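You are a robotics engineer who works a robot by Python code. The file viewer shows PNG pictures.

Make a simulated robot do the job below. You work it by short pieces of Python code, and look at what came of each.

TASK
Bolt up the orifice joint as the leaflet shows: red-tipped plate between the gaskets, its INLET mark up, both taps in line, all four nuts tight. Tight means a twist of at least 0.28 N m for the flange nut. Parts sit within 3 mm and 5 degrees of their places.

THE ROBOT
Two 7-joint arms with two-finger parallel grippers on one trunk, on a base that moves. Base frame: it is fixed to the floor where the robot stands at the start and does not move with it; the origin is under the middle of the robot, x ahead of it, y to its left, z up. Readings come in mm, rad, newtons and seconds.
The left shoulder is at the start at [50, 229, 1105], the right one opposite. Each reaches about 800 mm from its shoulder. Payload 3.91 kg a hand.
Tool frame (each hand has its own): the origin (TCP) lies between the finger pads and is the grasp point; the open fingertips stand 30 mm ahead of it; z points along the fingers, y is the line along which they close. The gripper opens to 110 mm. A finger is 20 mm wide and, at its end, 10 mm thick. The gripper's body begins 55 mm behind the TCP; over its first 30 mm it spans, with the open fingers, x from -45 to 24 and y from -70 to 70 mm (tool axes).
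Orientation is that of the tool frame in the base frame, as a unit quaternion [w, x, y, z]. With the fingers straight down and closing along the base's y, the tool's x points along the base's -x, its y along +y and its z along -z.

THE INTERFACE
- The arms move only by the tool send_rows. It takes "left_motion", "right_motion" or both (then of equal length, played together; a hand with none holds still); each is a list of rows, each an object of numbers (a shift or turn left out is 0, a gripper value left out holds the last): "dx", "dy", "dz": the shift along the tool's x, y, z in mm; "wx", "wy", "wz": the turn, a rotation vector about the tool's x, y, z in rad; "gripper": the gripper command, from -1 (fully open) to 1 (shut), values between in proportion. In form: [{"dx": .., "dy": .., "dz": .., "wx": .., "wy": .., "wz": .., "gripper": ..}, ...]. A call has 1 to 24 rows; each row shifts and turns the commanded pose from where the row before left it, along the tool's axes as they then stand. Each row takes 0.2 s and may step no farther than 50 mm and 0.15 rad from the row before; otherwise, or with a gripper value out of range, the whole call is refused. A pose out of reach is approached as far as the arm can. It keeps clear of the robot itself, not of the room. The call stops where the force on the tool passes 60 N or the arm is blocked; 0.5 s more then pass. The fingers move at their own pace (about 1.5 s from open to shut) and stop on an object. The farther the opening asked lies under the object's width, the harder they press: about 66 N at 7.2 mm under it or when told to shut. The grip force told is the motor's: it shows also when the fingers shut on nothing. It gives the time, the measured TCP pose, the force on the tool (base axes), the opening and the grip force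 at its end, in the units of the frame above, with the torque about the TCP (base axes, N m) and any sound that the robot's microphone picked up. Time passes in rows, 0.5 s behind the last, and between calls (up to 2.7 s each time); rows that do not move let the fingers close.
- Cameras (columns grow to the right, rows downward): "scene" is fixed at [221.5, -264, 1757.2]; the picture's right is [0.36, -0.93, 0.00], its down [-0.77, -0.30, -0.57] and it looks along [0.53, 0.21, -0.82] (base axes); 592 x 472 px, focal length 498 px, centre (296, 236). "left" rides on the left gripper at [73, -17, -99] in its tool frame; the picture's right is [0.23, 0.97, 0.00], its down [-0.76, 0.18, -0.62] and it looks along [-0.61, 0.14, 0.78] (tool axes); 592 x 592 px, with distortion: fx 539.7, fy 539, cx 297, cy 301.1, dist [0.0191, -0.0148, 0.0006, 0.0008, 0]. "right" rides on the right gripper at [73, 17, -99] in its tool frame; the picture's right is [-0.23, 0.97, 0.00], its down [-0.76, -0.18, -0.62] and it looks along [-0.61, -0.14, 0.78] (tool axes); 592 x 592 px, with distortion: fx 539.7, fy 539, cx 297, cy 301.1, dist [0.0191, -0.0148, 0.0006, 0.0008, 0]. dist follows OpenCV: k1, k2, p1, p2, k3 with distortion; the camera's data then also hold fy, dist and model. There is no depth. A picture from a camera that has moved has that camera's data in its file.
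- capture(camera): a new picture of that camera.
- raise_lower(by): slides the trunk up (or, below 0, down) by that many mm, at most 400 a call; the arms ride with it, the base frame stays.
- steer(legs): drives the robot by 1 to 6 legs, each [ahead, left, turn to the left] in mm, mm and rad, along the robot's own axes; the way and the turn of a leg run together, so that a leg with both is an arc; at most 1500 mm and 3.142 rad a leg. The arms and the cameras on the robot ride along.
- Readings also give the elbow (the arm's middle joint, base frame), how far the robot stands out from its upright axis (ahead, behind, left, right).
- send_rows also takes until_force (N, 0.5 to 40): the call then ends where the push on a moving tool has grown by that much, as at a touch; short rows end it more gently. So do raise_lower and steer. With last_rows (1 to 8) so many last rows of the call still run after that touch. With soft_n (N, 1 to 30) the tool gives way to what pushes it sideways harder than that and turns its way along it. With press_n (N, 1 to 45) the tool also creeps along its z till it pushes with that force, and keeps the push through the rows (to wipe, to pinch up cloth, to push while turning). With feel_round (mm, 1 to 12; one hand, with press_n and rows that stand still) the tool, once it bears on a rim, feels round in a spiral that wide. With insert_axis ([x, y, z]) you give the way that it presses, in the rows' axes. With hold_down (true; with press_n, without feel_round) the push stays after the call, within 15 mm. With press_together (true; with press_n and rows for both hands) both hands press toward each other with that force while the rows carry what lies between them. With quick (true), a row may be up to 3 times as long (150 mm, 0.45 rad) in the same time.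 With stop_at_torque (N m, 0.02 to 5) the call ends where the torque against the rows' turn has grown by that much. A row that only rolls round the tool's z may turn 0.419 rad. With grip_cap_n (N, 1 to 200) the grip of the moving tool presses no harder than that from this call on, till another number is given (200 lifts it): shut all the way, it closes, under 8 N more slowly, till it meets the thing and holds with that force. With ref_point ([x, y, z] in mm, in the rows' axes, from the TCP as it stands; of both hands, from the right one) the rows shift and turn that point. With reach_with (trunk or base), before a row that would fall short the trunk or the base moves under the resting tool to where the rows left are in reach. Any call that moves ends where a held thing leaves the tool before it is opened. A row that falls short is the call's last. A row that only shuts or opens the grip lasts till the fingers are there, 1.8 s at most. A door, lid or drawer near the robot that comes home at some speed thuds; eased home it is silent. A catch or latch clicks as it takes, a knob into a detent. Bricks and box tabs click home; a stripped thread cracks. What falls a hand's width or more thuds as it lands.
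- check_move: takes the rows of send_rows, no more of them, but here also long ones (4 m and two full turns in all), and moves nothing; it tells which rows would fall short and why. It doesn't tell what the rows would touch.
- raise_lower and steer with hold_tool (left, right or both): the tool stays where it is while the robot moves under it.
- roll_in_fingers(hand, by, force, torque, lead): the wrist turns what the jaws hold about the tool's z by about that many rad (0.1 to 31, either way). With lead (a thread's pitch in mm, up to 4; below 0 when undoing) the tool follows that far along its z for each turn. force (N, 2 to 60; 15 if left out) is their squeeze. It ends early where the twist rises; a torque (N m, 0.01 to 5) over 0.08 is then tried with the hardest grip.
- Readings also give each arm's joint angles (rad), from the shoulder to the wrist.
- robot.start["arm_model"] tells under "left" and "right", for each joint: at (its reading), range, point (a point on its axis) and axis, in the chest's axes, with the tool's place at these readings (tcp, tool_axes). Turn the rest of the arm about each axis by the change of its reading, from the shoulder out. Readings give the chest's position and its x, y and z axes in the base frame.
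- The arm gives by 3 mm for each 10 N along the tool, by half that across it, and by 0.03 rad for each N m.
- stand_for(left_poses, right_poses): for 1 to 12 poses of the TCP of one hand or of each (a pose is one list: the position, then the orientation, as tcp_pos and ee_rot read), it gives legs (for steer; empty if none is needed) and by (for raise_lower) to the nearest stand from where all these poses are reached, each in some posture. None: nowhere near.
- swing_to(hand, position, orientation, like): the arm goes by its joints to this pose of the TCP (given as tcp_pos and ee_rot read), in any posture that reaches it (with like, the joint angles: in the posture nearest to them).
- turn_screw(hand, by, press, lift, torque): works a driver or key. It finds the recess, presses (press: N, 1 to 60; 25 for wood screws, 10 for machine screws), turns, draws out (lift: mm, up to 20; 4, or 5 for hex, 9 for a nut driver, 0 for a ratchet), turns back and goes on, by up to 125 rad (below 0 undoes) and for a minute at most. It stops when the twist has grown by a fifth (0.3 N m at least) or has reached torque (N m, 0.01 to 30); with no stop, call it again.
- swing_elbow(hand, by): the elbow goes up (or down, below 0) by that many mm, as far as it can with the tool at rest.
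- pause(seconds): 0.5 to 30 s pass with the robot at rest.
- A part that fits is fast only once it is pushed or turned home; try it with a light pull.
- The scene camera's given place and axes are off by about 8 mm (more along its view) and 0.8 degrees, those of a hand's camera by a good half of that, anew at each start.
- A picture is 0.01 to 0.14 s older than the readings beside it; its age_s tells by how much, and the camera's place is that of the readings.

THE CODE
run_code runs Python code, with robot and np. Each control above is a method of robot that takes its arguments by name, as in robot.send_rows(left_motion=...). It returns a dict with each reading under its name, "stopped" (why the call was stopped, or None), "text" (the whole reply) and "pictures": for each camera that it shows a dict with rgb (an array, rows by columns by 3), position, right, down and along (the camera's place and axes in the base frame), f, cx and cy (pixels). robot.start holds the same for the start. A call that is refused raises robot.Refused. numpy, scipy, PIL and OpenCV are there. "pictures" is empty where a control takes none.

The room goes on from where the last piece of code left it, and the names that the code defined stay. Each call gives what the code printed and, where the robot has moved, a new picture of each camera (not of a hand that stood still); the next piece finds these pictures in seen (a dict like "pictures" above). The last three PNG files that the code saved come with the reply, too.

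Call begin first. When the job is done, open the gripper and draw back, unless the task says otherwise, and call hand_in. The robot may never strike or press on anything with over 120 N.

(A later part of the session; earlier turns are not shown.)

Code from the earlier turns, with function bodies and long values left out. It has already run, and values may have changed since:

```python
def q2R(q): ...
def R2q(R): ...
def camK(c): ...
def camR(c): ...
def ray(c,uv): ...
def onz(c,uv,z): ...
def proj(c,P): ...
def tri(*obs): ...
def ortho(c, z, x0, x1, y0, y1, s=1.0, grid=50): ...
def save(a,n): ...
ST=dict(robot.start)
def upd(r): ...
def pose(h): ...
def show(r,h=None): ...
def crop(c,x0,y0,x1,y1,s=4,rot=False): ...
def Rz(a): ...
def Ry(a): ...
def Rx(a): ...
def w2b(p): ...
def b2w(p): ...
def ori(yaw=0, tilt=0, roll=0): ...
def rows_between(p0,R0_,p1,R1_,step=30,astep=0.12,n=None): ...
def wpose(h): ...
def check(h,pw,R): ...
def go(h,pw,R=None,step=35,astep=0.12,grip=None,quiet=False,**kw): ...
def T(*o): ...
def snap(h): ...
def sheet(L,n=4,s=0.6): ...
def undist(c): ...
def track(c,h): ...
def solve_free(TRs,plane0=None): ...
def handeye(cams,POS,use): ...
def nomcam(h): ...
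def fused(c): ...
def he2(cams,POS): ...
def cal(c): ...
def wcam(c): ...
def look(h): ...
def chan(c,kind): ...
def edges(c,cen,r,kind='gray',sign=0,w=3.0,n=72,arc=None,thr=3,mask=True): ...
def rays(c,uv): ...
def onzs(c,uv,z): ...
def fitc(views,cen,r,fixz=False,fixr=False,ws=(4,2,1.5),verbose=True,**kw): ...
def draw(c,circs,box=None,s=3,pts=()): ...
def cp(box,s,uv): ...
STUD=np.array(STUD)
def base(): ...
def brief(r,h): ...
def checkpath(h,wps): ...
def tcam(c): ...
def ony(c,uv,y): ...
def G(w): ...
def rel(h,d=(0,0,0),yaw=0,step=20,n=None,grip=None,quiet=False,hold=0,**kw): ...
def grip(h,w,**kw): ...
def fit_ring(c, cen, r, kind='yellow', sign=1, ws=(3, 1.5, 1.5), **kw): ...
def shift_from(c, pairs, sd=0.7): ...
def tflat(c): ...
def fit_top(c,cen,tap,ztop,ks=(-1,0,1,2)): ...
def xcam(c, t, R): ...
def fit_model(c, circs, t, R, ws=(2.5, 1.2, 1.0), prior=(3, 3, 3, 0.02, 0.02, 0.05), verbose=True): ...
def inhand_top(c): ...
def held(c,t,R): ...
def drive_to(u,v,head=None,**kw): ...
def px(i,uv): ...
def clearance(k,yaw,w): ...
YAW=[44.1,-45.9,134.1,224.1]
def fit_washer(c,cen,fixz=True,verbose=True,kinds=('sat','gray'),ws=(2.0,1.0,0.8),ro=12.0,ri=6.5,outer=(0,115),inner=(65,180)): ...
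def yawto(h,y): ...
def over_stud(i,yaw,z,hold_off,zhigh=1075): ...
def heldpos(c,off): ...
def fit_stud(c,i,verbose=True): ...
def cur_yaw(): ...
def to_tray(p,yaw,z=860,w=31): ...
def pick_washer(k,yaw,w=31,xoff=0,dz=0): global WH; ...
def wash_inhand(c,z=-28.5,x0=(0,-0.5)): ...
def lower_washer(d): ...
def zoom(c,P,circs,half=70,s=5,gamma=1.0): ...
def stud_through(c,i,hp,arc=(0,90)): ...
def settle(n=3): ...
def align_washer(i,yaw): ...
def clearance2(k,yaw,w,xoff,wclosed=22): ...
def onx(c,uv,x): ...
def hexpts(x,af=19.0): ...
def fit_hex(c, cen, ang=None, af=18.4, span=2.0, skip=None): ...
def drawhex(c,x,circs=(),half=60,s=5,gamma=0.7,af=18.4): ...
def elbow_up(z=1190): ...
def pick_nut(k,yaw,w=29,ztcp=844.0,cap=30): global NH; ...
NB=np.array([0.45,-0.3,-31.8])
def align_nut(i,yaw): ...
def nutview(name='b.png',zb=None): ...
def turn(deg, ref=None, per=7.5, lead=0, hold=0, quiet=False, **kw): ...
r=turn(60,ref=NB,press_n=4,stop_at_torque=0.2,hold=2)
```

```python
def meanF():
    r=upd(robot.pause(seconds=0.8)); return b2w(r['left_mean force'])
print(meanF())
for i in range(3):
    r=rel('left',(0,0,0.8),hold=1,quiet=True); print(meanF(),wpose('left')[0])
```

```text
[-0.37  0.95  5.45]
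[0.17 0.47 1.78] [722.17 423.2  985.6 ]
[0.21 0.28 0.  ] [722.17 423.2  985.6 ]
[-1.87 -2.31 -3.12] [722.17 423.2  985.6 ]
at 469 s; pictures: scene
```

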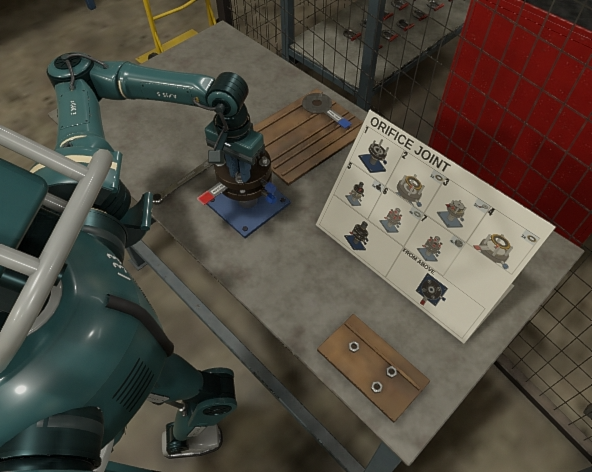

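```python
def setw(w,**kw): return upd(robot.send_rows(left_motion=[dict(gripper=G(w))],**kw))
def stroke(i,cap=30,torque=0.15,ref=None,half=30,zmin=983.0,verbose=True,per=7.5):
    setw(25.5)
    back=(YAW[i]+half)-cur_yaw()
    r=turn(-back,ref=ref,per=15,quiet=True,hold=1)
    Fo=b2w(r['left_wrist_force'])
    if r['stopped'] or np.linalg.norm(Fo)>4: print('contact when open',Fo); return 'contact'
    r=setw(0,grip_cap_n=cap); w=r['left_width']; F0=b2w(r['left_wrist_force']); y0=cur_yaw()
    lead=1.75 if wpose('left')[0][2]>zmin else 1.0
    r=turn(2*half,ref=ref,per=per,lead=lead,stop_at_torque=torque,quiet=True,hold=1)
    p,e=wpose('left')
    if verbose: print('w',w,'F0',F0,'turned %.1f'%(y0-cur_yaw()),'p',p,'F',b2w(r['left_wrist_force']),'Tz %.2f'%r['left_wrist_torque'][2],'w',r['left_width'],[l for l in r['text'].split('\n') if 'sound' in l or 'heard' in l])
    return r['stopped']
rel('left',(0,0,-0.9),hold=1)
for k in range(5):
    s_=stroke(0,ref=NB)
    if s_: break
c=nutview()
```

```text
left t=469.3 p [722.17 423.2  985.6 ] ypr [14.02  0.03 -0.34] F [-1.5 -2.3  0.3] T [ 0.   -0.01 -0.04] w 18.2 g 25.6 stop None q [1.789, 1.885, -1.752, 2.257, -1.604, 1.628, -1.822]
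w 18.2 F0 [-2.06  2.7   0.7 ] turned 60.3 p [723.  422.8 985.1] F [-0.42 -0.29 -0.2 ] Tz 0.04 w 18.1 []
w 18.5 F0 [ 0.51  1.32 -1.3 ] turned 60.1 p [722.96 422.89 985.2 ] F [ 0.14 -0.81 -0.6 ] Tz -0.02 w 18.3 []
w 18.3 F0 [-0.36  0.82 -0.5 ] turned 60.4 p [721.92 422.54 985.6 ] F [-2.15 -0.84  0.2 ] Tz 0.02 w 18.3 []
w 18.5 F0 [-0.69  0.57 -0.4 ] turned 60.2 p [722.98 421.36 984.4 ] F [-1.14 -1.38 -2.3 ] Tz -0.01 w 18.5 []
w 18.3 F0 [-0.16 -0.62 -0.1 ] turned 59.7 p [722.88 422.09 984.8 ] F [-0.14 -0.17 -0.4 ] Tz 0.02 w 18.0 []
nut bottom [723.39 422.64 953.13]
at 497 s; pictures: scene, b.png
```

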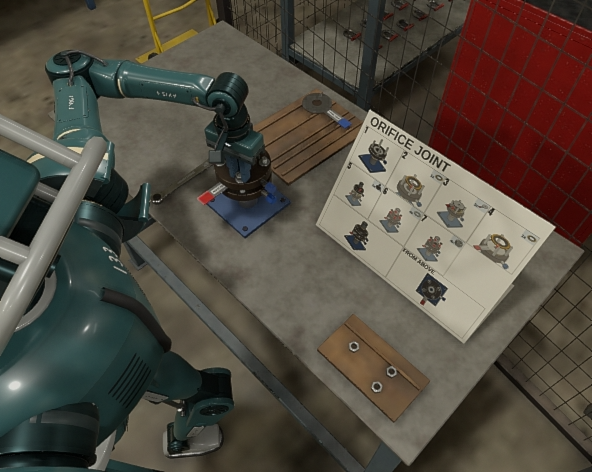

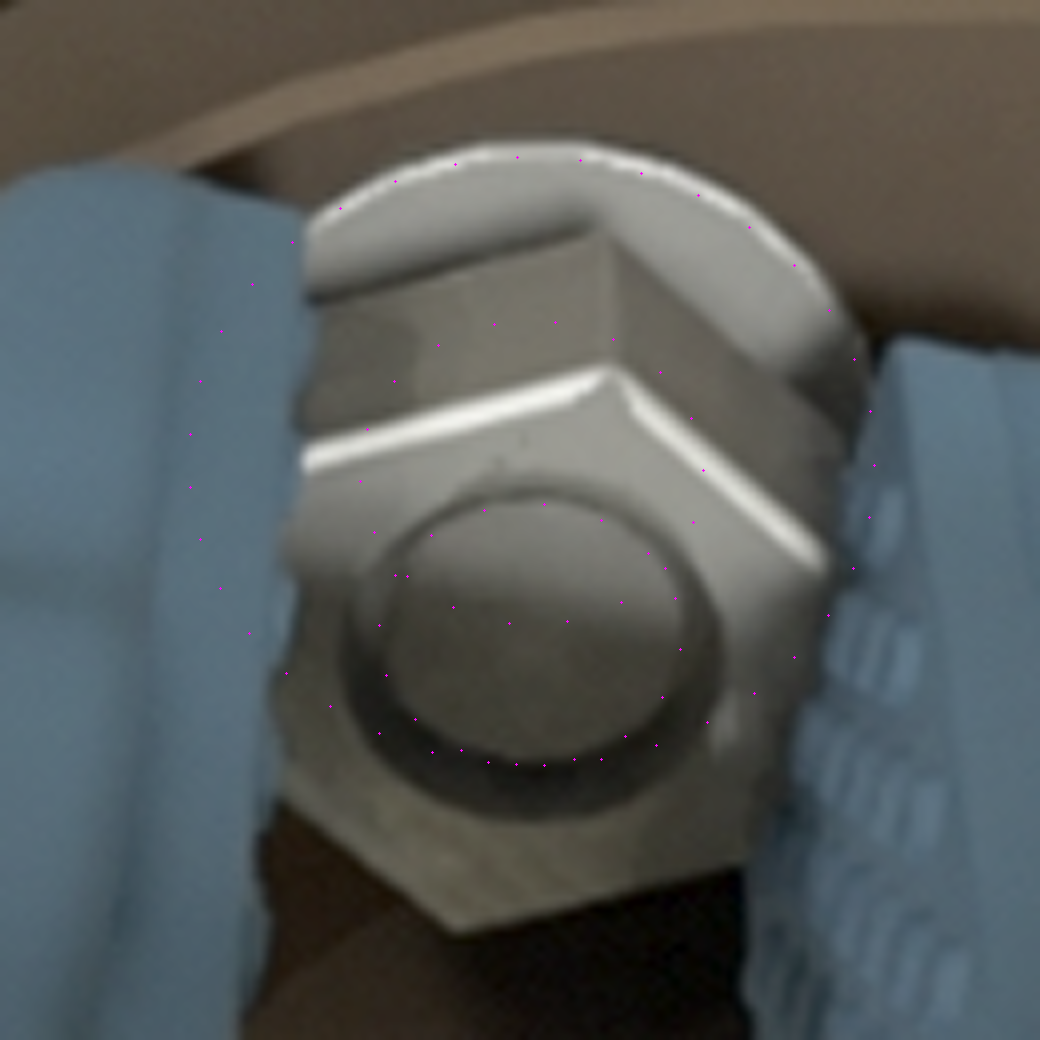

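```python
N0=6
for k in range(12):
    s_=stroke(0,ref=NB); N0+=1
    if s_: break
print(N0,s_,b2w(ST['left_elbow']),ST['left_joint angles'])
c=nutview()
```

```text
w 18.1 F0 [-0.38 -0.38  0.7 ] turned 60.1 p [721.55 422.37 984.8 ] F [-1.66 -1.93  0.3 ] Tz 0.02 w 18.1 []
w 18.4 F0 [-2.89  2.33 -0.2 ] turned 60.1 p [723.88 422.31 985.5 ] F [-1.59 -1.36 -0.4 ] Tz -0.01 w 18.4 []
w 18.1 F0 [-1.42  0.25 -0.2 ] turned 60.4 p [722.71 423.21 985.4 ] F [-2.69 -1.84 -0.1 ] Tz 0.02 w 18.0 []
w 18.0 F0 [0.12 0.71 1.1 ] turned 60.0 p [721.76 423.89 984.4 ] F [-1.34 -2.67  0.4 ] Tz 0.01 w 18.0 []
w 18.1 F0 [-2.14  2.12 -0.7 ] turned 60.1 p [722.53 423.13 985.2 ] F [-0.1   0.72  0.4 ] Tz 0.04 w 18.1 []
w 18.5 F0 [-1.43  0.02  0.3 ] turned 60.4 p [723.44 424.3  985.2 ] F [ 0.71 -0.12  1.1 ] Tz -0.01 w 18.5 []
w 18.5 F0 [ 0.02 -0.54  0.5 ] turned 60.3 p [722.52 422.91 985.7 ] F [-2.62 -2.25 -0.2 ] Tz 0.06 w 18.1 []
w 18.1 F0 [-0.68  0.79 -0.5 ] turned 60.4 p [722.52 423.89 985.5 ] F [-2.66 -1.39 -0.2 ] Tz 0.01 w 18.1 []
w 18.0 F0 [-0.33  0.51  0.1 ] turned 60.5 p [722.77 423.57 985.3 ] F [-2.08 -1.24  0.  ] Tz -0.02 w 18.0 []
w 18.6 F0 [-3.04  1.94  0.  ] turned 60.1 p [723.07 423.15 984.5 ] F [-1.6   0.17 -3.2 ] Tz -0.02 w 18.6 []
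w 18.3 F0 [-2.9   2.11 -0.2 ] turned 60.2 p [721.61 421.74 984.1 ] F [-2.24 -3.61  0.2 ] Tz 0.01 w 18.2 []
w 18.3 F0 [-1.09  0.5  -0.4 ] turned 60.4 p [722.96 423.65 985.9 ] F [ 0.41  0.07 -0.2 ] Tz 0.01 w 18.3 []
18 None [ 561.98  679.13 1170.2 ] [1.951, 1.906, -1.998, 2.251, -1.71, 1.593, -1.827]
nut bottom [723.82 423.57 953.67]
at 557 s; pictures: scene, b.png
```

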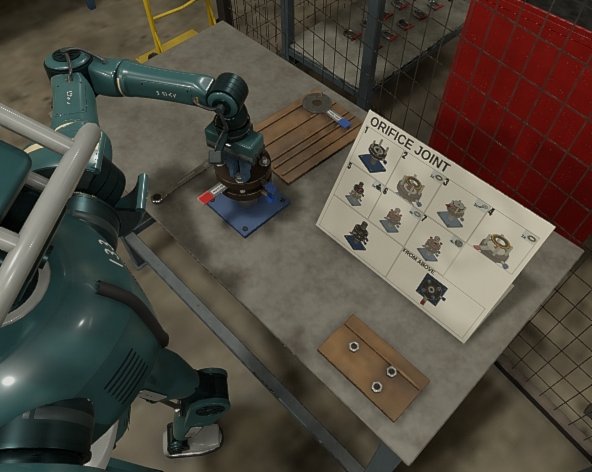

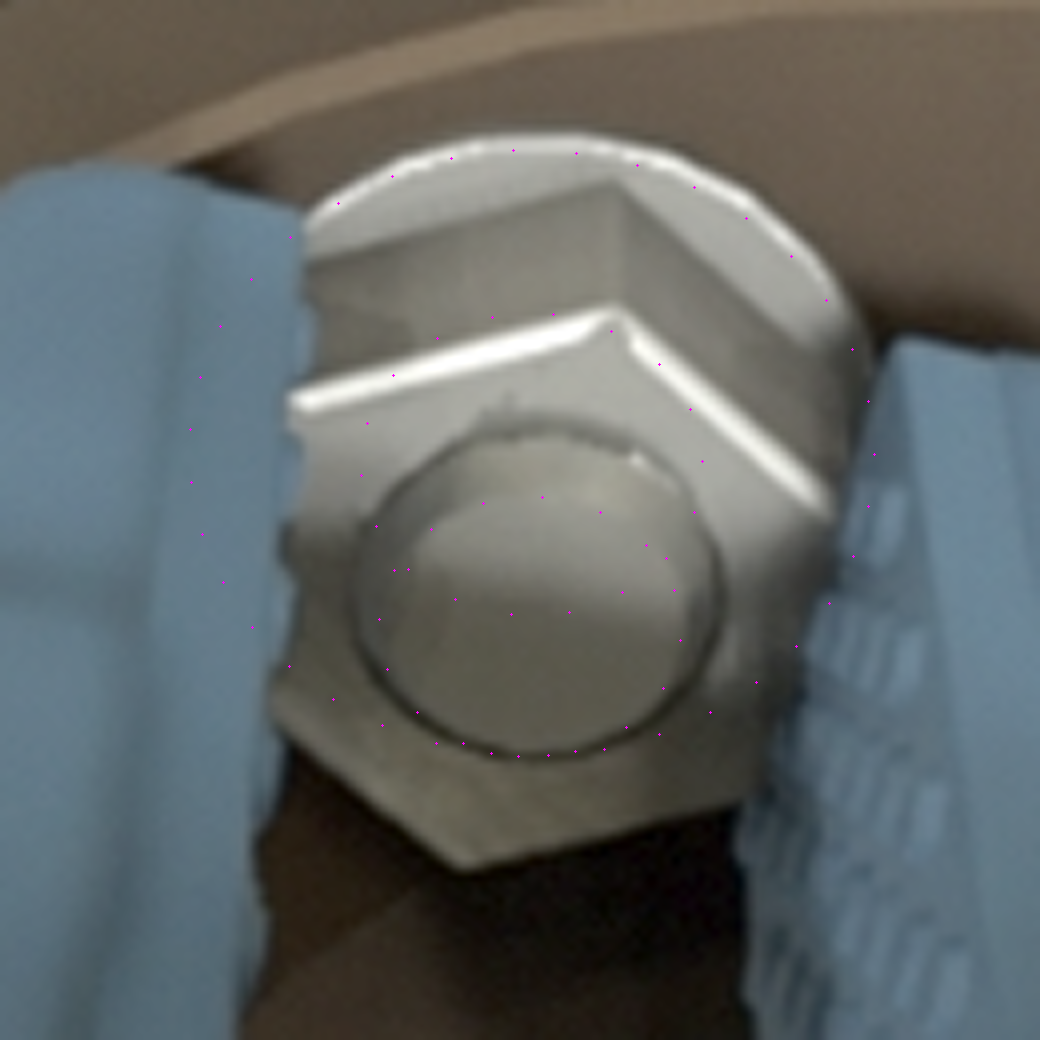

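```python
setw(25.5); r=rel('left',(0,0,-2.5),step=0.6,hold=1,until_force=3)
for k in range(5):
    s_=stroke(0,ref=NB,zmin=990); N0+=1
    if s_: break
print(N0,s_,b2w(ST['left_elbow']),ST['left_joint angles'],cur_yaw())
c=nutview()
```

```text
left t=559.3 p [723.27 423.68 982.9 ] ypr [13.91  0.11  0.01] F [ 0.12 -0.27  0.1 ] T [-0.03  0.01 -0.01] w 25.4 g 0.0 stop None q [1.946, 1.906, -2.002, 2.251, -1.714, 1.585, -1.827]
w 18.3 F0 [-1.12  0.05  0.  ] turned 60.0 p [722.16 422.97 982.2 ] F [-0.31 -0.03 -2.4 ] Tz -0.06 w 18.3 []
w 18.4 F0 [ 0.33 -0.51  0.6 ] turned 60.1 p [723.26 423.46 982.4 ] F [-0.57  0.3   0.4 ] Tz -0.01 w 18.4 []
w 18.3 F0 [-2.49  2.18  0.7 ] turned 60.2 p [723.26 423.46 982.3 ] F [-1.49 -1.09 -3.  ] Tz -0.03 w 18.3 []
w 18.1 F0 [-1.88  2.78  0.5 ] turned 60.4 p [722.15 423.73 983.5 ] F [-0.03  0.31 -0.3 ] Tz 0.05 w 18.1 []
w 18.2 F0 [-2.52  2.5   0.6 ] turned 59.8 p [722.3  423.91 982.9 ] F [-3.13 -2.58  0.3 ] Tz 0.10 w 18.2 []
23 None [ 560.95  676.27 1173.4 ] [1.932, 1.904, -1.998, 2.248, -1.71, 1.574, -1.82] 14.60238411524915
nut bottom [723.18 423.49 950.51]
at 588 s; pictures: scene, b.png
```

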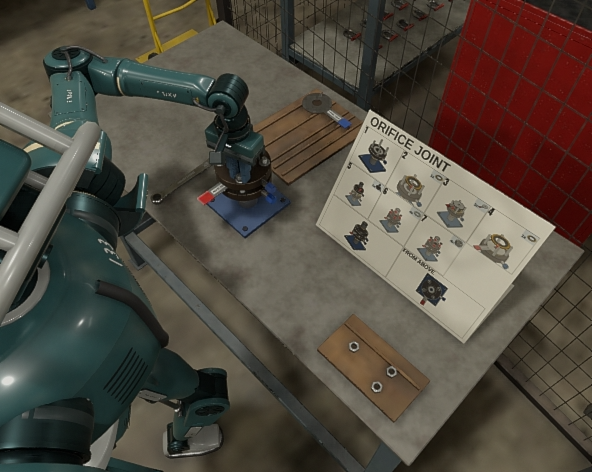

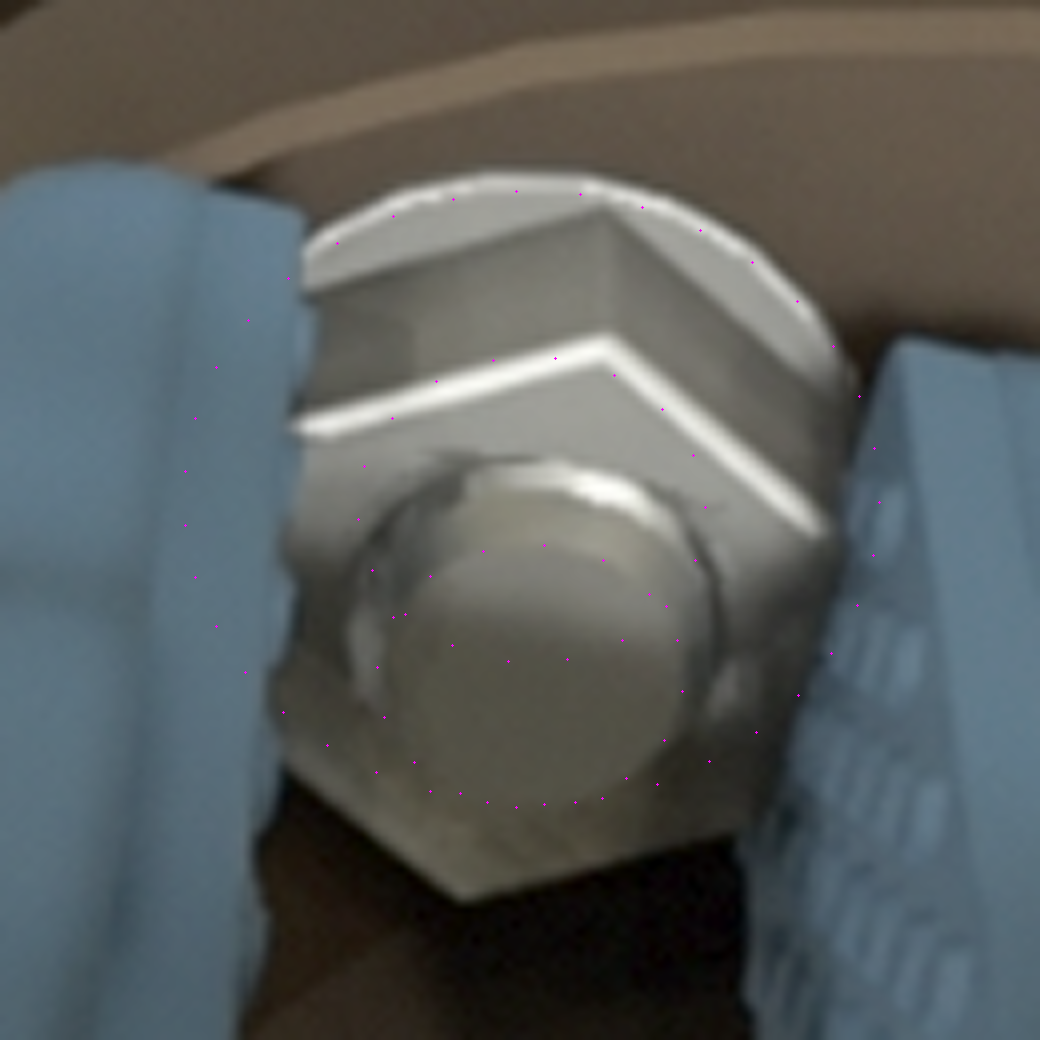

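```python
def meanT(n=5):
    T=[];F=[]
    for k in range(n):
        r=upd(robot.pause(seconds=0.5)); T.append(r['left_wrist_torque'][2]); F.append(b2w(r['left_mean force']))
    return round(float(np.mean(T)),3),np.mean(F,0)
print(meanT())
setw(25.5); print('open',meanT()); turn(-(YAW[0]+30-cur_yaw()),ref=NB,per=15,quiet=True,hold=1); setw(0,grip_cap_n=200); print(ST['left_width'],ST['left_finger_force'],meanT())
for k in range(11):
    r=turn(5,ref=NB,per=2.5,stop_at_torque=0.2,quiet=True); t,F=meanT(4); print('%.1f'%cur_yaw(),t,F,ST['left_width'])
    if t>0.15 or r['stopped']: break
```

```text
(0.078, array([-1.87, -1.98, -0.03]))
open (-0.004, array([ 0.07,  0.12, -0.02]))
17.9 66.0 (0.034, array([-0.45,  0.  , -0.07]))
69.3 0.025 [-0.17  0.23  0.04] 17.9
64.1 0.05 [-1.58  2.15  0.21] 17.9
59.3 0.043 [ 0.22 -0.27  0.02] 17.9
53.9 0.05 [-0.19 -0.1   0.08] 17.9
49.4 0.06 [0.22 0.01 0.06] 17.9
44.2 0.065 [ 0.02 -0.11  0.07] 17.9
39.0 0.065 [-0.2  -0.08 -0.08] 17.9
34.3 0.053 [0.29 0.45 2.82] 17.9
29.1 0.085 [0.2  0.47 2.84] 17.9
24.1 0.048 [0.54 0.28 3.03] 17.9
19.1 0.062 [ 0.05 -0.23  0.19] 17.9
at 628 s; pictures: scene, left
```

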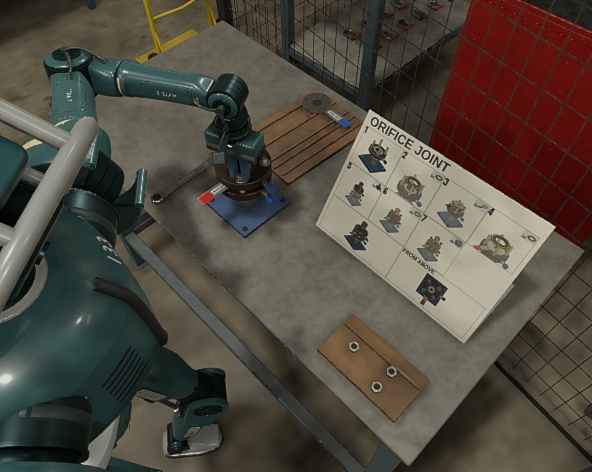

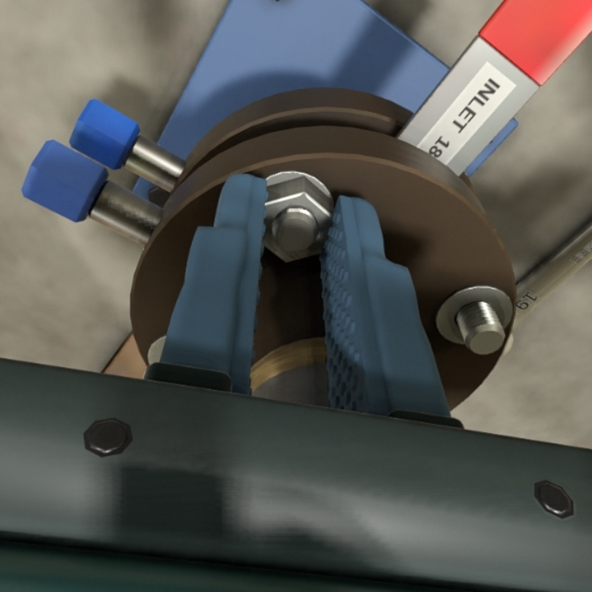

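```python
def regrip(i,half=30,cap=200,ref=None):
    setw(25.5); r=turn(-(YAW[i]+half-cur_yaw()),ref=ref,per=15,quiet=True,hold=1); return setw(0,grip_cap_n=cap)
turn(cur_yaw()-(YAW[0]-30),ref=NB,per=2.5,stop_at_torque=0.2,quiet=True)
done=False
for s_ in range(3):
    regrip(0,ref=NB); print('regrip',ST['left_width'])
    for k in range(8):
        r=turn(7.5,ref=NB,per=2.5,stop_at_torque=0.2,quiet=True); t0=r['left_wrist_torque'][2]; t,F=meanT(4); print('%.1f'%cur_yaw(),t0,t,F,ST['left_width'])
        if t>0.14 or r['stopped']: done=True; break
    if done: break
c=nutview()
```

```text
regrip 17.9
left t=632.7 p [721.98 422.89 983.  ] ypr [70.81 -0.    0.  ] F [-1.01  1.3   0.7 ] T [ 0.03  0.06 -0.1 ] w 17.8 g 65.0 stop stopped in row 3 (left hand): the torque grew by the amount asked; the commanded pose is now the measured one q [1.983, 1.908, -2.039, 2.248, -1.723, 1.593, -0.838]
    ['stopped in row 3 (left hand): the torque grew by the amount asked; the commanded pose is now the measured one']
71.1 -0.1 -0.003 [-0.45  0.49  0.02] 17.8
nut bottom [722.92 423.74 951.53]
at 635 s; pictures: scene, left, b.png
```

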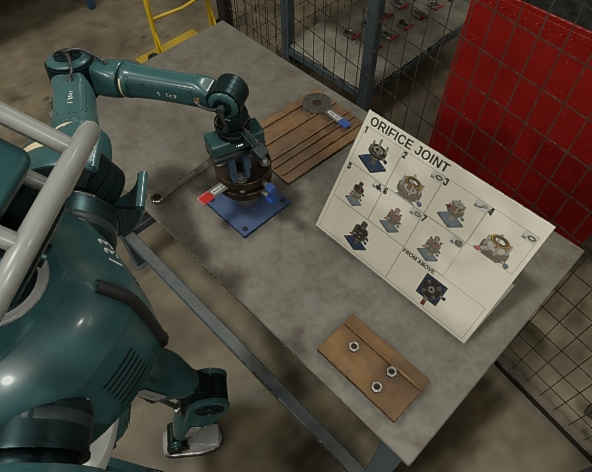

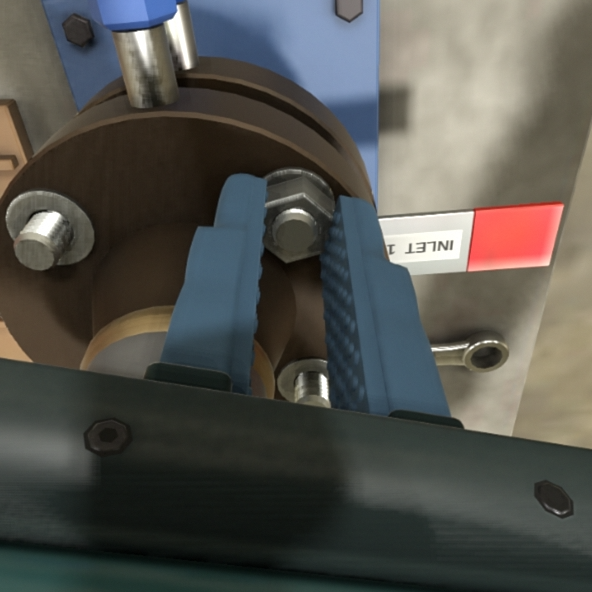

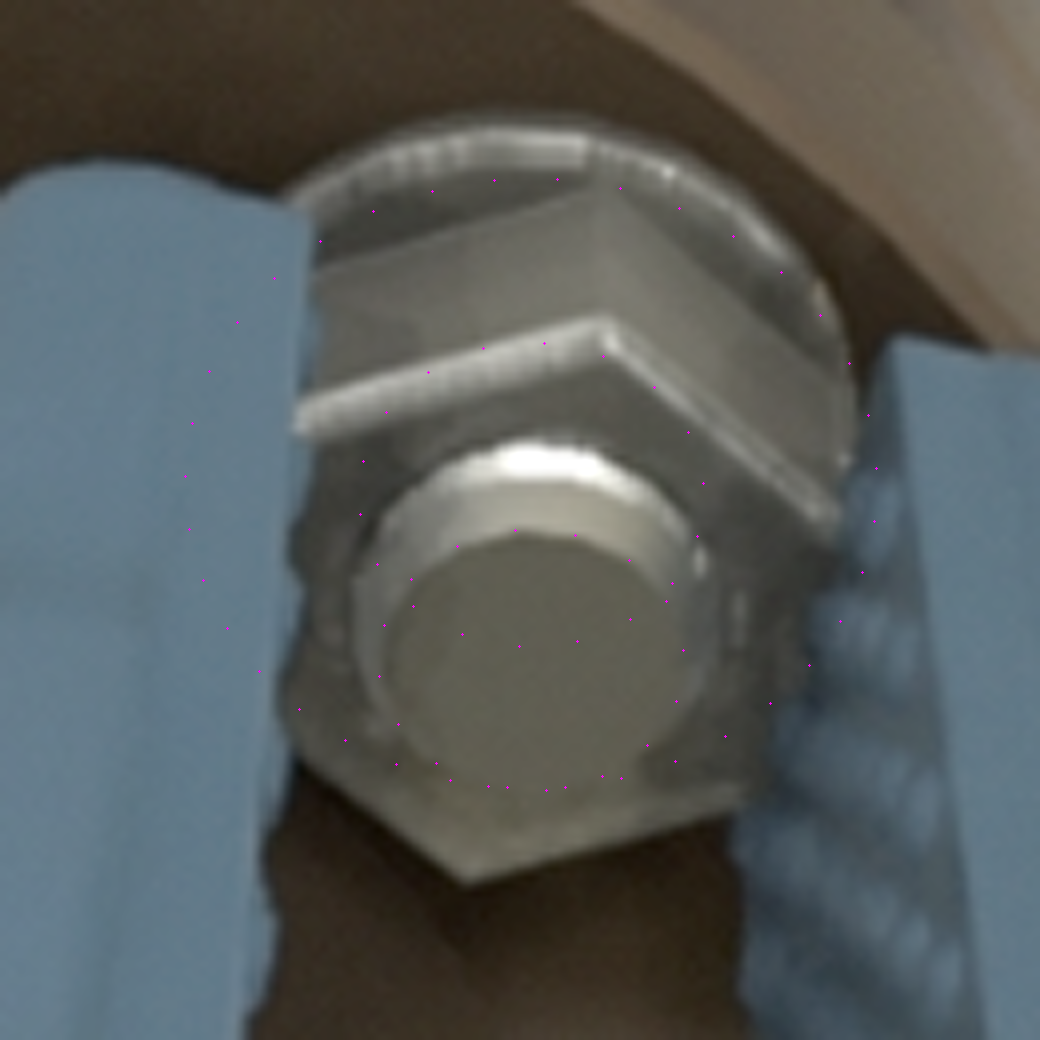

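```python
def hexang():
    c=look('left'); x=fit_hex(tflat(c),np.array([0.5,-0.3,959.6-c['tcp'][2]]),30,skip=(0,1),span=1.4); return x
print(hexang())
tot=0
for k in range(24):
    st=0.3 if k<8 else 0.8
    r=turn(st,per=2.5,quiet=True); tot+=st; t0=r['left_wrist_torque'][2]; t,F=meanT(3); print('%.1f %.2f'%(tot,cur_yaw()),t0,t,F,ST['left_width'],ST['left_joint angles'][6])
    if t>0.19 or t0>0.26: break
print(hexang())
```

```text
[  0.4   -0.52 -23.73  31.89]
0.3 71.06 0.02 -0.027 [-0.16  0.17  0.27] 17.8 -0.834
0.6 70.55 0.14 0.07 [-0.15 -0.07 -0.18] 17.8 -0.841
0.9 70.19 0.17 0.057 [-0.2  -0.18  0.37] 17.8 -0.848
1.2 70.19 0.08 0.067 [-0.09  0.08 -0.09] 17.8 -0.848
1.5 69.83 0.13 0.08 [ 0.17 -0.02  0.08] 17.8 -0.855
1.8 69.47 0.15 0.077 [-0.12 -0.05  0.18] 17.8 -0.862
2.1 69.06 0.15 0.083 [-0.08  0.13 -0.06] 17.8 -0.869
2.4 69.06 0.07 0.06 [-0.04 -0.07  0.23] 17.8 -0.869
3.2 68.08 0.19 0.063 [-0.1  -0.02  0.07] 17.8 -0.885
4.0 67.21 0.2 0.063 [-0.06 -0.02 -0.04] 17.8 -0.901
4.8 66.34 0.15 0.09 [ 0.17  0.08 -0.07] 17.8 -0.916
5.6 65.87 0.12 0.083 [ 0.13 -0.36  0.08] 17.8 -0.927
6.4 64.74 0.18 0.06 [-0.02 -0.02 -0.13] 17.8 -0.942
7.2 64.02 0.17 0.053 [-0.16 -0.31  0.07] 17.8 -0.958
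8.0 63.29 0.1 0.067 [-0.07 -0.08 -0.2 ] 17.8 -0.969
8.8 62.42 0.22 0.067 [-0.08 -0.03  0.29] 17.8 -0.984
9.6 61.59 0.16 0.067 [-0.18  0.01 -0.03] 17.8 -0.998
10.4 60.87 0.15 0.02 [ 0.1  -0.19  0.17] 17.8 -1.011
11.2 59.89 0.15 0.067 [ 0.04 -0.19 -0.03] 17.8 -1.026
12.0 59.16 0.17 0.067 [-0.15  0.07  0.09] 17.8 -1.042
12.8 58.44 0.11 0.09 [0.   0.03 0.1 ] 17.8 -1.052
13.6 57.60 0.19 0.083 [-0.23 -0.06  0.05] 17.8 -1.068
14.4 56.66 0.13 -0.027 [0.12 0.1  0.04] 17.8 -1.082
15.2 56.08 0.14 0.083 [-0.26 -0.07 -0.07] 17.8 -1.093
[ -0.14  -0.61 -22.87  31.62]
at 680 s; pictures: scene, left
```

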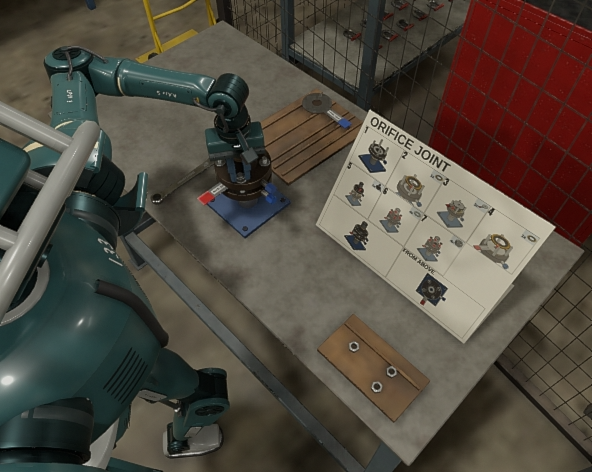

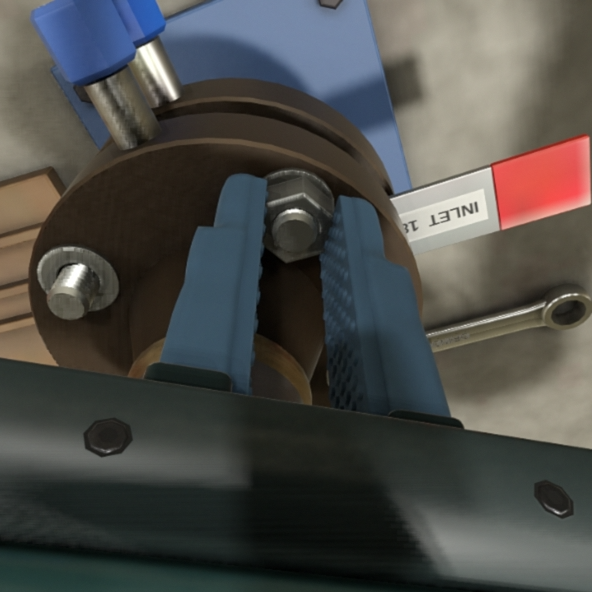

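```python
setw(26); r=rel('left',(0,0,35),step=6)
c=look('left'); save(zoom(c,STUD[0],[],60,6,0.7),'b.png')
c=pick_nut('n4',143)
```

```text
left t=681.8 p [ 721.99  423.11 1018.2 ] ypr [56.05 -0.11  0.03] F [-0.09 -1.03 -0.7 ] T [0.03 0.03 0.  ] w 25.8 g 0.1 stop None q [1.977, 1.895, -1.878, 2.258, -1.616, 1.712, -1.086]
left t=688.1 p [623.63 -61.26 926.  ] ypr [143.11  -0.04  -0.16] F [ 0.33 -0.51  0.6 ] T [-0.02 -0.01  0.  ] w 29.1 g 0.0 stop None q [1.613, 0.164, -1.834, 1.332, -1.466, 1.333, 1.204]
off [  1.7   -0.95 -38.99] dyaw -1.0196799377140167
left t=692.4 p [621.55 -59.99 843.7 ] ypr [142.18   0.28   0.43] F [ 0.9  -0.81 -0.6 ] T [ 0.   -0.01  0.03] w 29.1 g 0.0 stop None q [1.468, 0.127, -1.899, 1.243, -1.553, 1.21, 1.166]
left t=693.8 p [621.55 -59.99 843.6 ] ypr [141.52   0.18   0.37] F [-0.78  0.53 -0.7 ] T [-0.   -0.02  0.  ] w 18.3 g 25.1 stop None q [1.468, 0.127, -1.899, 1.243, -1.553, 1.21, 1.157]
left t=695.7 p [620.57 -60.75 869.3 ] ypr [141.52   0.18   0.37] F [-0.88  0.27 -0.2 ] T [ 0.01  0.02 -0.01] w 18.3 g 25.2 stop None q [1.527, 0.136, -1.899, 1.279, -1.51, 1.234, 1.168]
NH [  0.27  -0.44 -21.77  30.  ]
at 696 s; pictures: scene, left, b.png, a.png
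```

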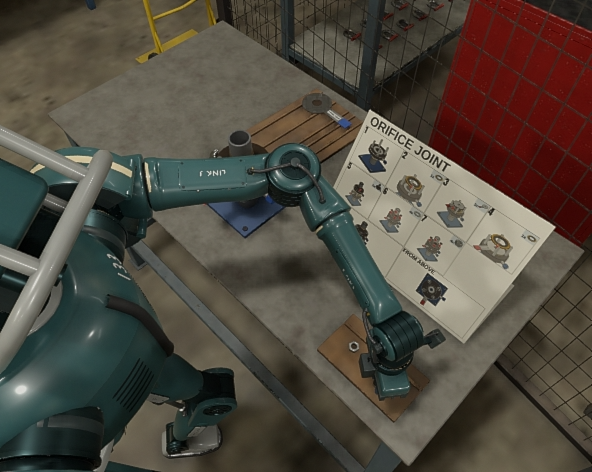

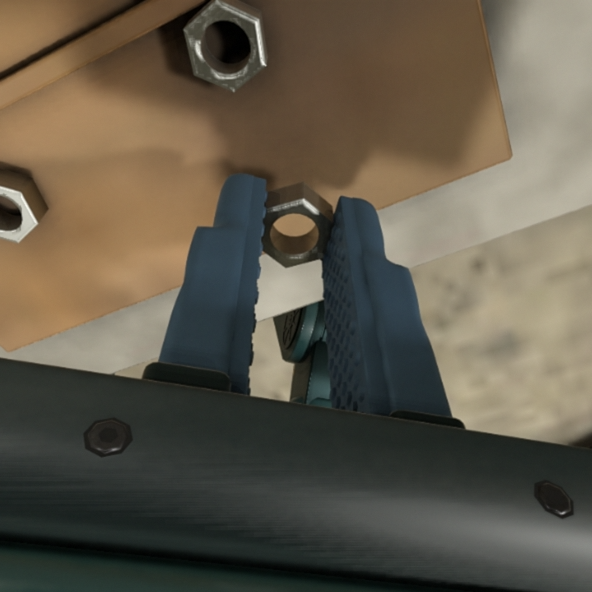

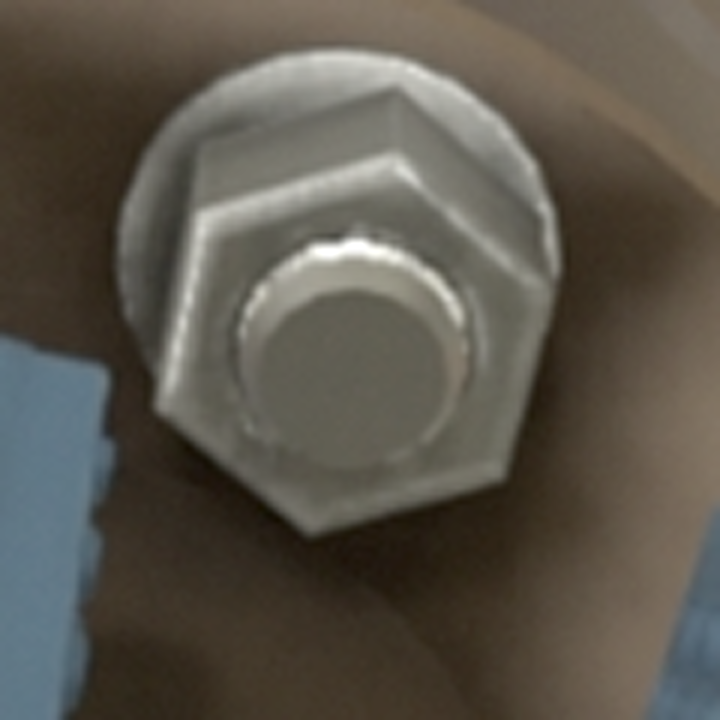

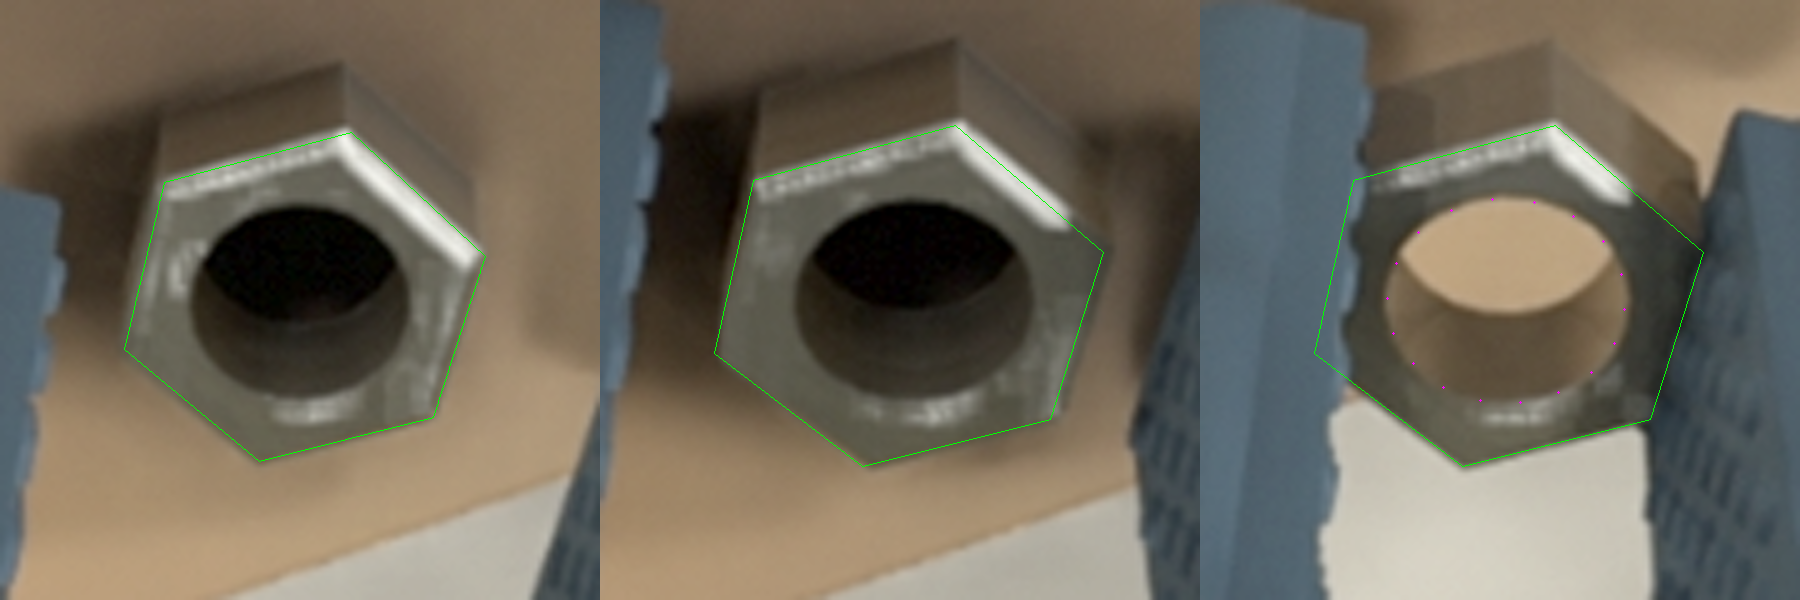

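```python
def cur_yaw():
    e=wpose('left')[1][0]; return e if e>-90 else e+360
def align_nut(i,yaw):
    r=over_stud(i,yaw,1030,NB); settle()
    c0=look('left'); hp=heldpos(c0,NB)
    x=fit_hex(tflat(c0),NH[:3],30,skip=(0,1),span=1.0); print('hex in hand',x)
    d=STUD[i][:2]-hp[:2]; print('d',d)
    rel('left',(d[0],d[1],972.5-hp[2]),step=5,hold=3,quiet=True)
    hs=[]
    for k in range(5):
        if k: rel('left',(0,0,-2),hold=2,quiet=True)
        c=look('left'); hs.append(heldpos(c,NB)+[0,0,-2*(4-k)])
    hs=np.array(hs); hp=hs.mean(0); d=STUD[i][:2]-hp[:2]; print('avg',hp,d)
    rel('left',(d[0],d[1],963.5-hp[2]),hold=3)
    return nutview(zb=963.5)
NB=np.array([NH[0]+0.05,-0.35,NH[2]-10.8])
rel('left',(0,0,50),quiet=True); elbow_up(1210)
c=align_nut(3,YAW[3]+30)
```

```text
elbow [ 682.79  225.87 1184.2 ] -> [ 672.15  213.31 1222.2 ] None
left t=704.1 p [ 793.91  490.54 1029.8 ] ypr [-105.91   -0.1     0.05] F [ 0.15  0.4  -0.7 ] T [-0.    0.01  0.  ] w 18.3 g 25.0 stop None q [1.925, 1.874, -1.698, 1.923, -1.597, 1.805, 2.044]
hex in hand [  0.3   -0.22 -21.77  31.15]
d [-0.85  1.39]
avg [793.2  491.77 964.69] [-0.03 -0.13]
left t=710.2 p [792.54 490.92 997.5 ] ypr [-105.91   -0.      0.  ] F [0.77 0.23 0.6 ] T [-0.    0.01 -0.01] w 18.3 g 24.9 stop None q [1.874, 1.897, -1.765, 1.936, -1.627, 1.693, 2.037]
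nut bottom [792.84 490.99 964.34]
at 710 s; pictures: scene, left, b.png
```

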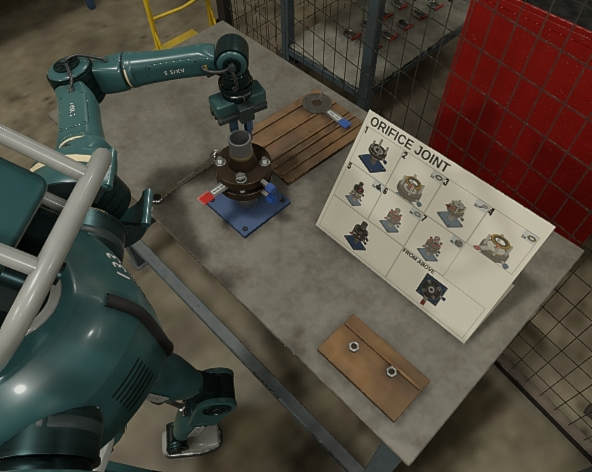

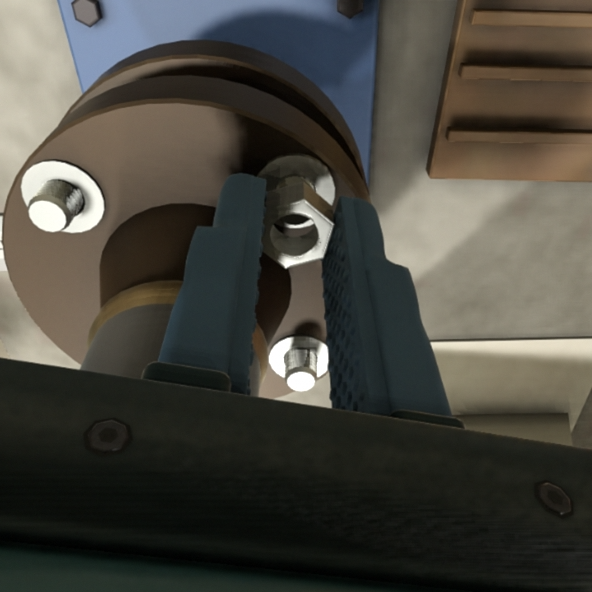

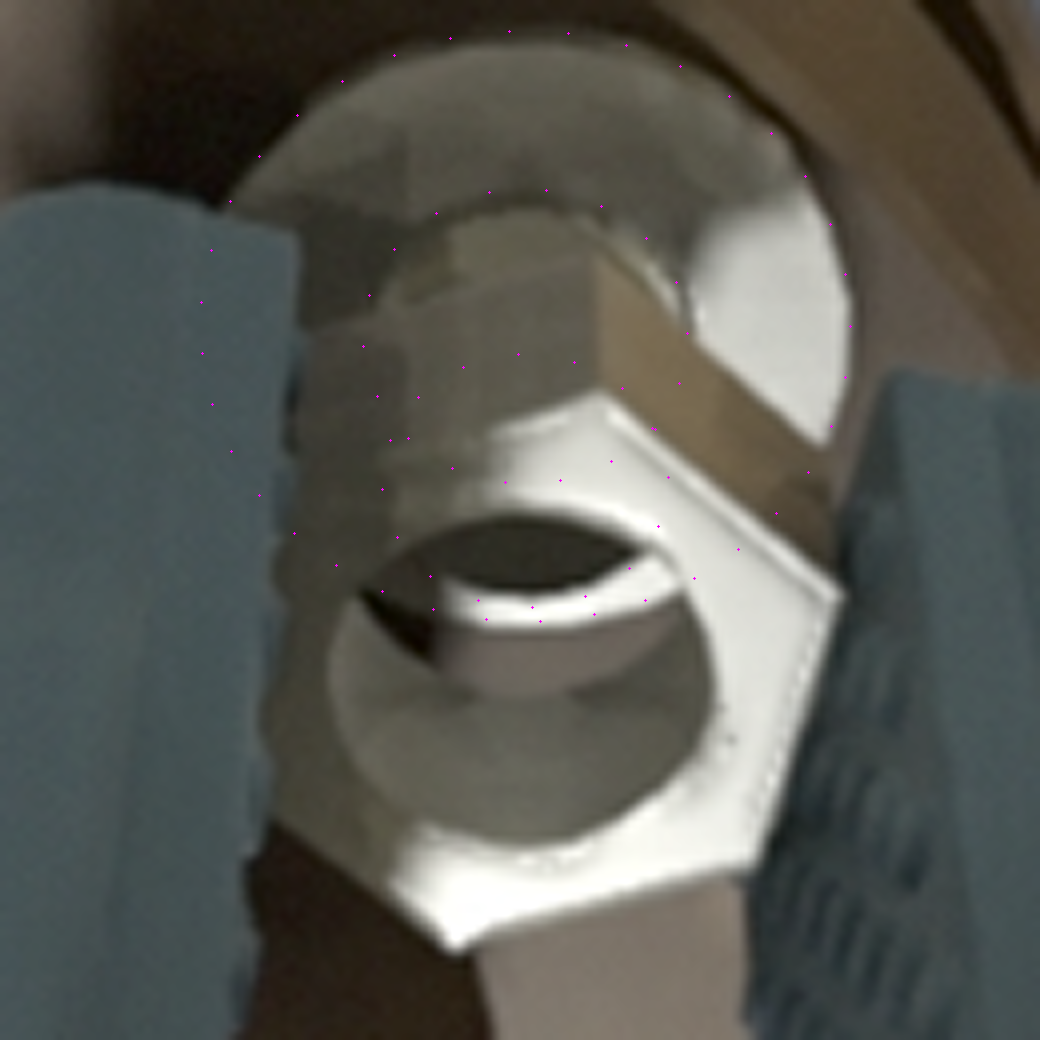

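```python
def start_nut(i,deg=60):
    r=rel('left',(0,0,-7),step=0.35,until_force=3)
    if not r['stopped']: r=rel('left',(0,0,-6),step=0.3,until_force=3)
    c=look('left'); z=heldpos(c,NB)[2]; print('nut bottom',z)
    if not r['stopped'] or z>956: nutview(); return False
    r=turn(deg,ref=NB,press_n=4,stop_at_torque=0.2,hold=2)
    if r['stopped']: nutview(); return False
    F=meanF(); n=0
    for k in range(4):
        rel('left',(0,0,0.8),hold=1,quiet=True); n+=1; F=meanF(); print(F)
        if F[2]<-2: break
    caught=F[2]<-2
    rel('left',(0,0,-0.8 if caught else -0.8*(n-1)),hold=1,quiet=True); nutview()
    return caught
ok=start_nut(3); print(ok)
```

```text
left t=714.4 p [792.79 491.35 988.9 ] ypr [-105.81   -0.1     0.05] F [-0.7  -0.64 -0.1 ] T [0.   0.02 0.02] w 18.3 g 25.1 stop None q [1.864, 1.901, -1.778, 1.936, -1.634, 1.67, 2.035]
left t=717.7 p [793.28 491.46 988.5 ] ypr [-105.81   -0.1     0.05] F [0.  0.  1.1] T [-0.01 -0.02 -0.02] w 18.3 g 25.0 stop stopped in row 14 (left hand): the force on the tool changed by as much as was asked; the commanded pose now lies on the row's line, as far along as the tool got q [1.859, 1.901, -1.78, 1.936, -1.635, 1.663, 2.033]
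    ["stopped in row 14 (left hand): the force on the tool changed by as much as was asked; the commanded pose now lies on the row's line, as far along as the tool got"]
nut bottom 955.4767938321913
left t=719.9 p [794.11 490.84 987.1 ] ypr [-165.86   -0.11   -0.01] F [1.6  2.56 3.6 ] T [-0.    0.01  0.02] w 18.3 g 24.5 stop None q [1.758, 1.894, -1.71, 1.937, -1.616, 1.627, 0.991]
[ 0.36  0.58 -0.29]
[-0.16 -0.2   0.24]
[ 1.94  1.84 -2.31]
nut bottom [794.53 491.92 954.96]
True
at 725 s; pictures: scene, left, b.png
```

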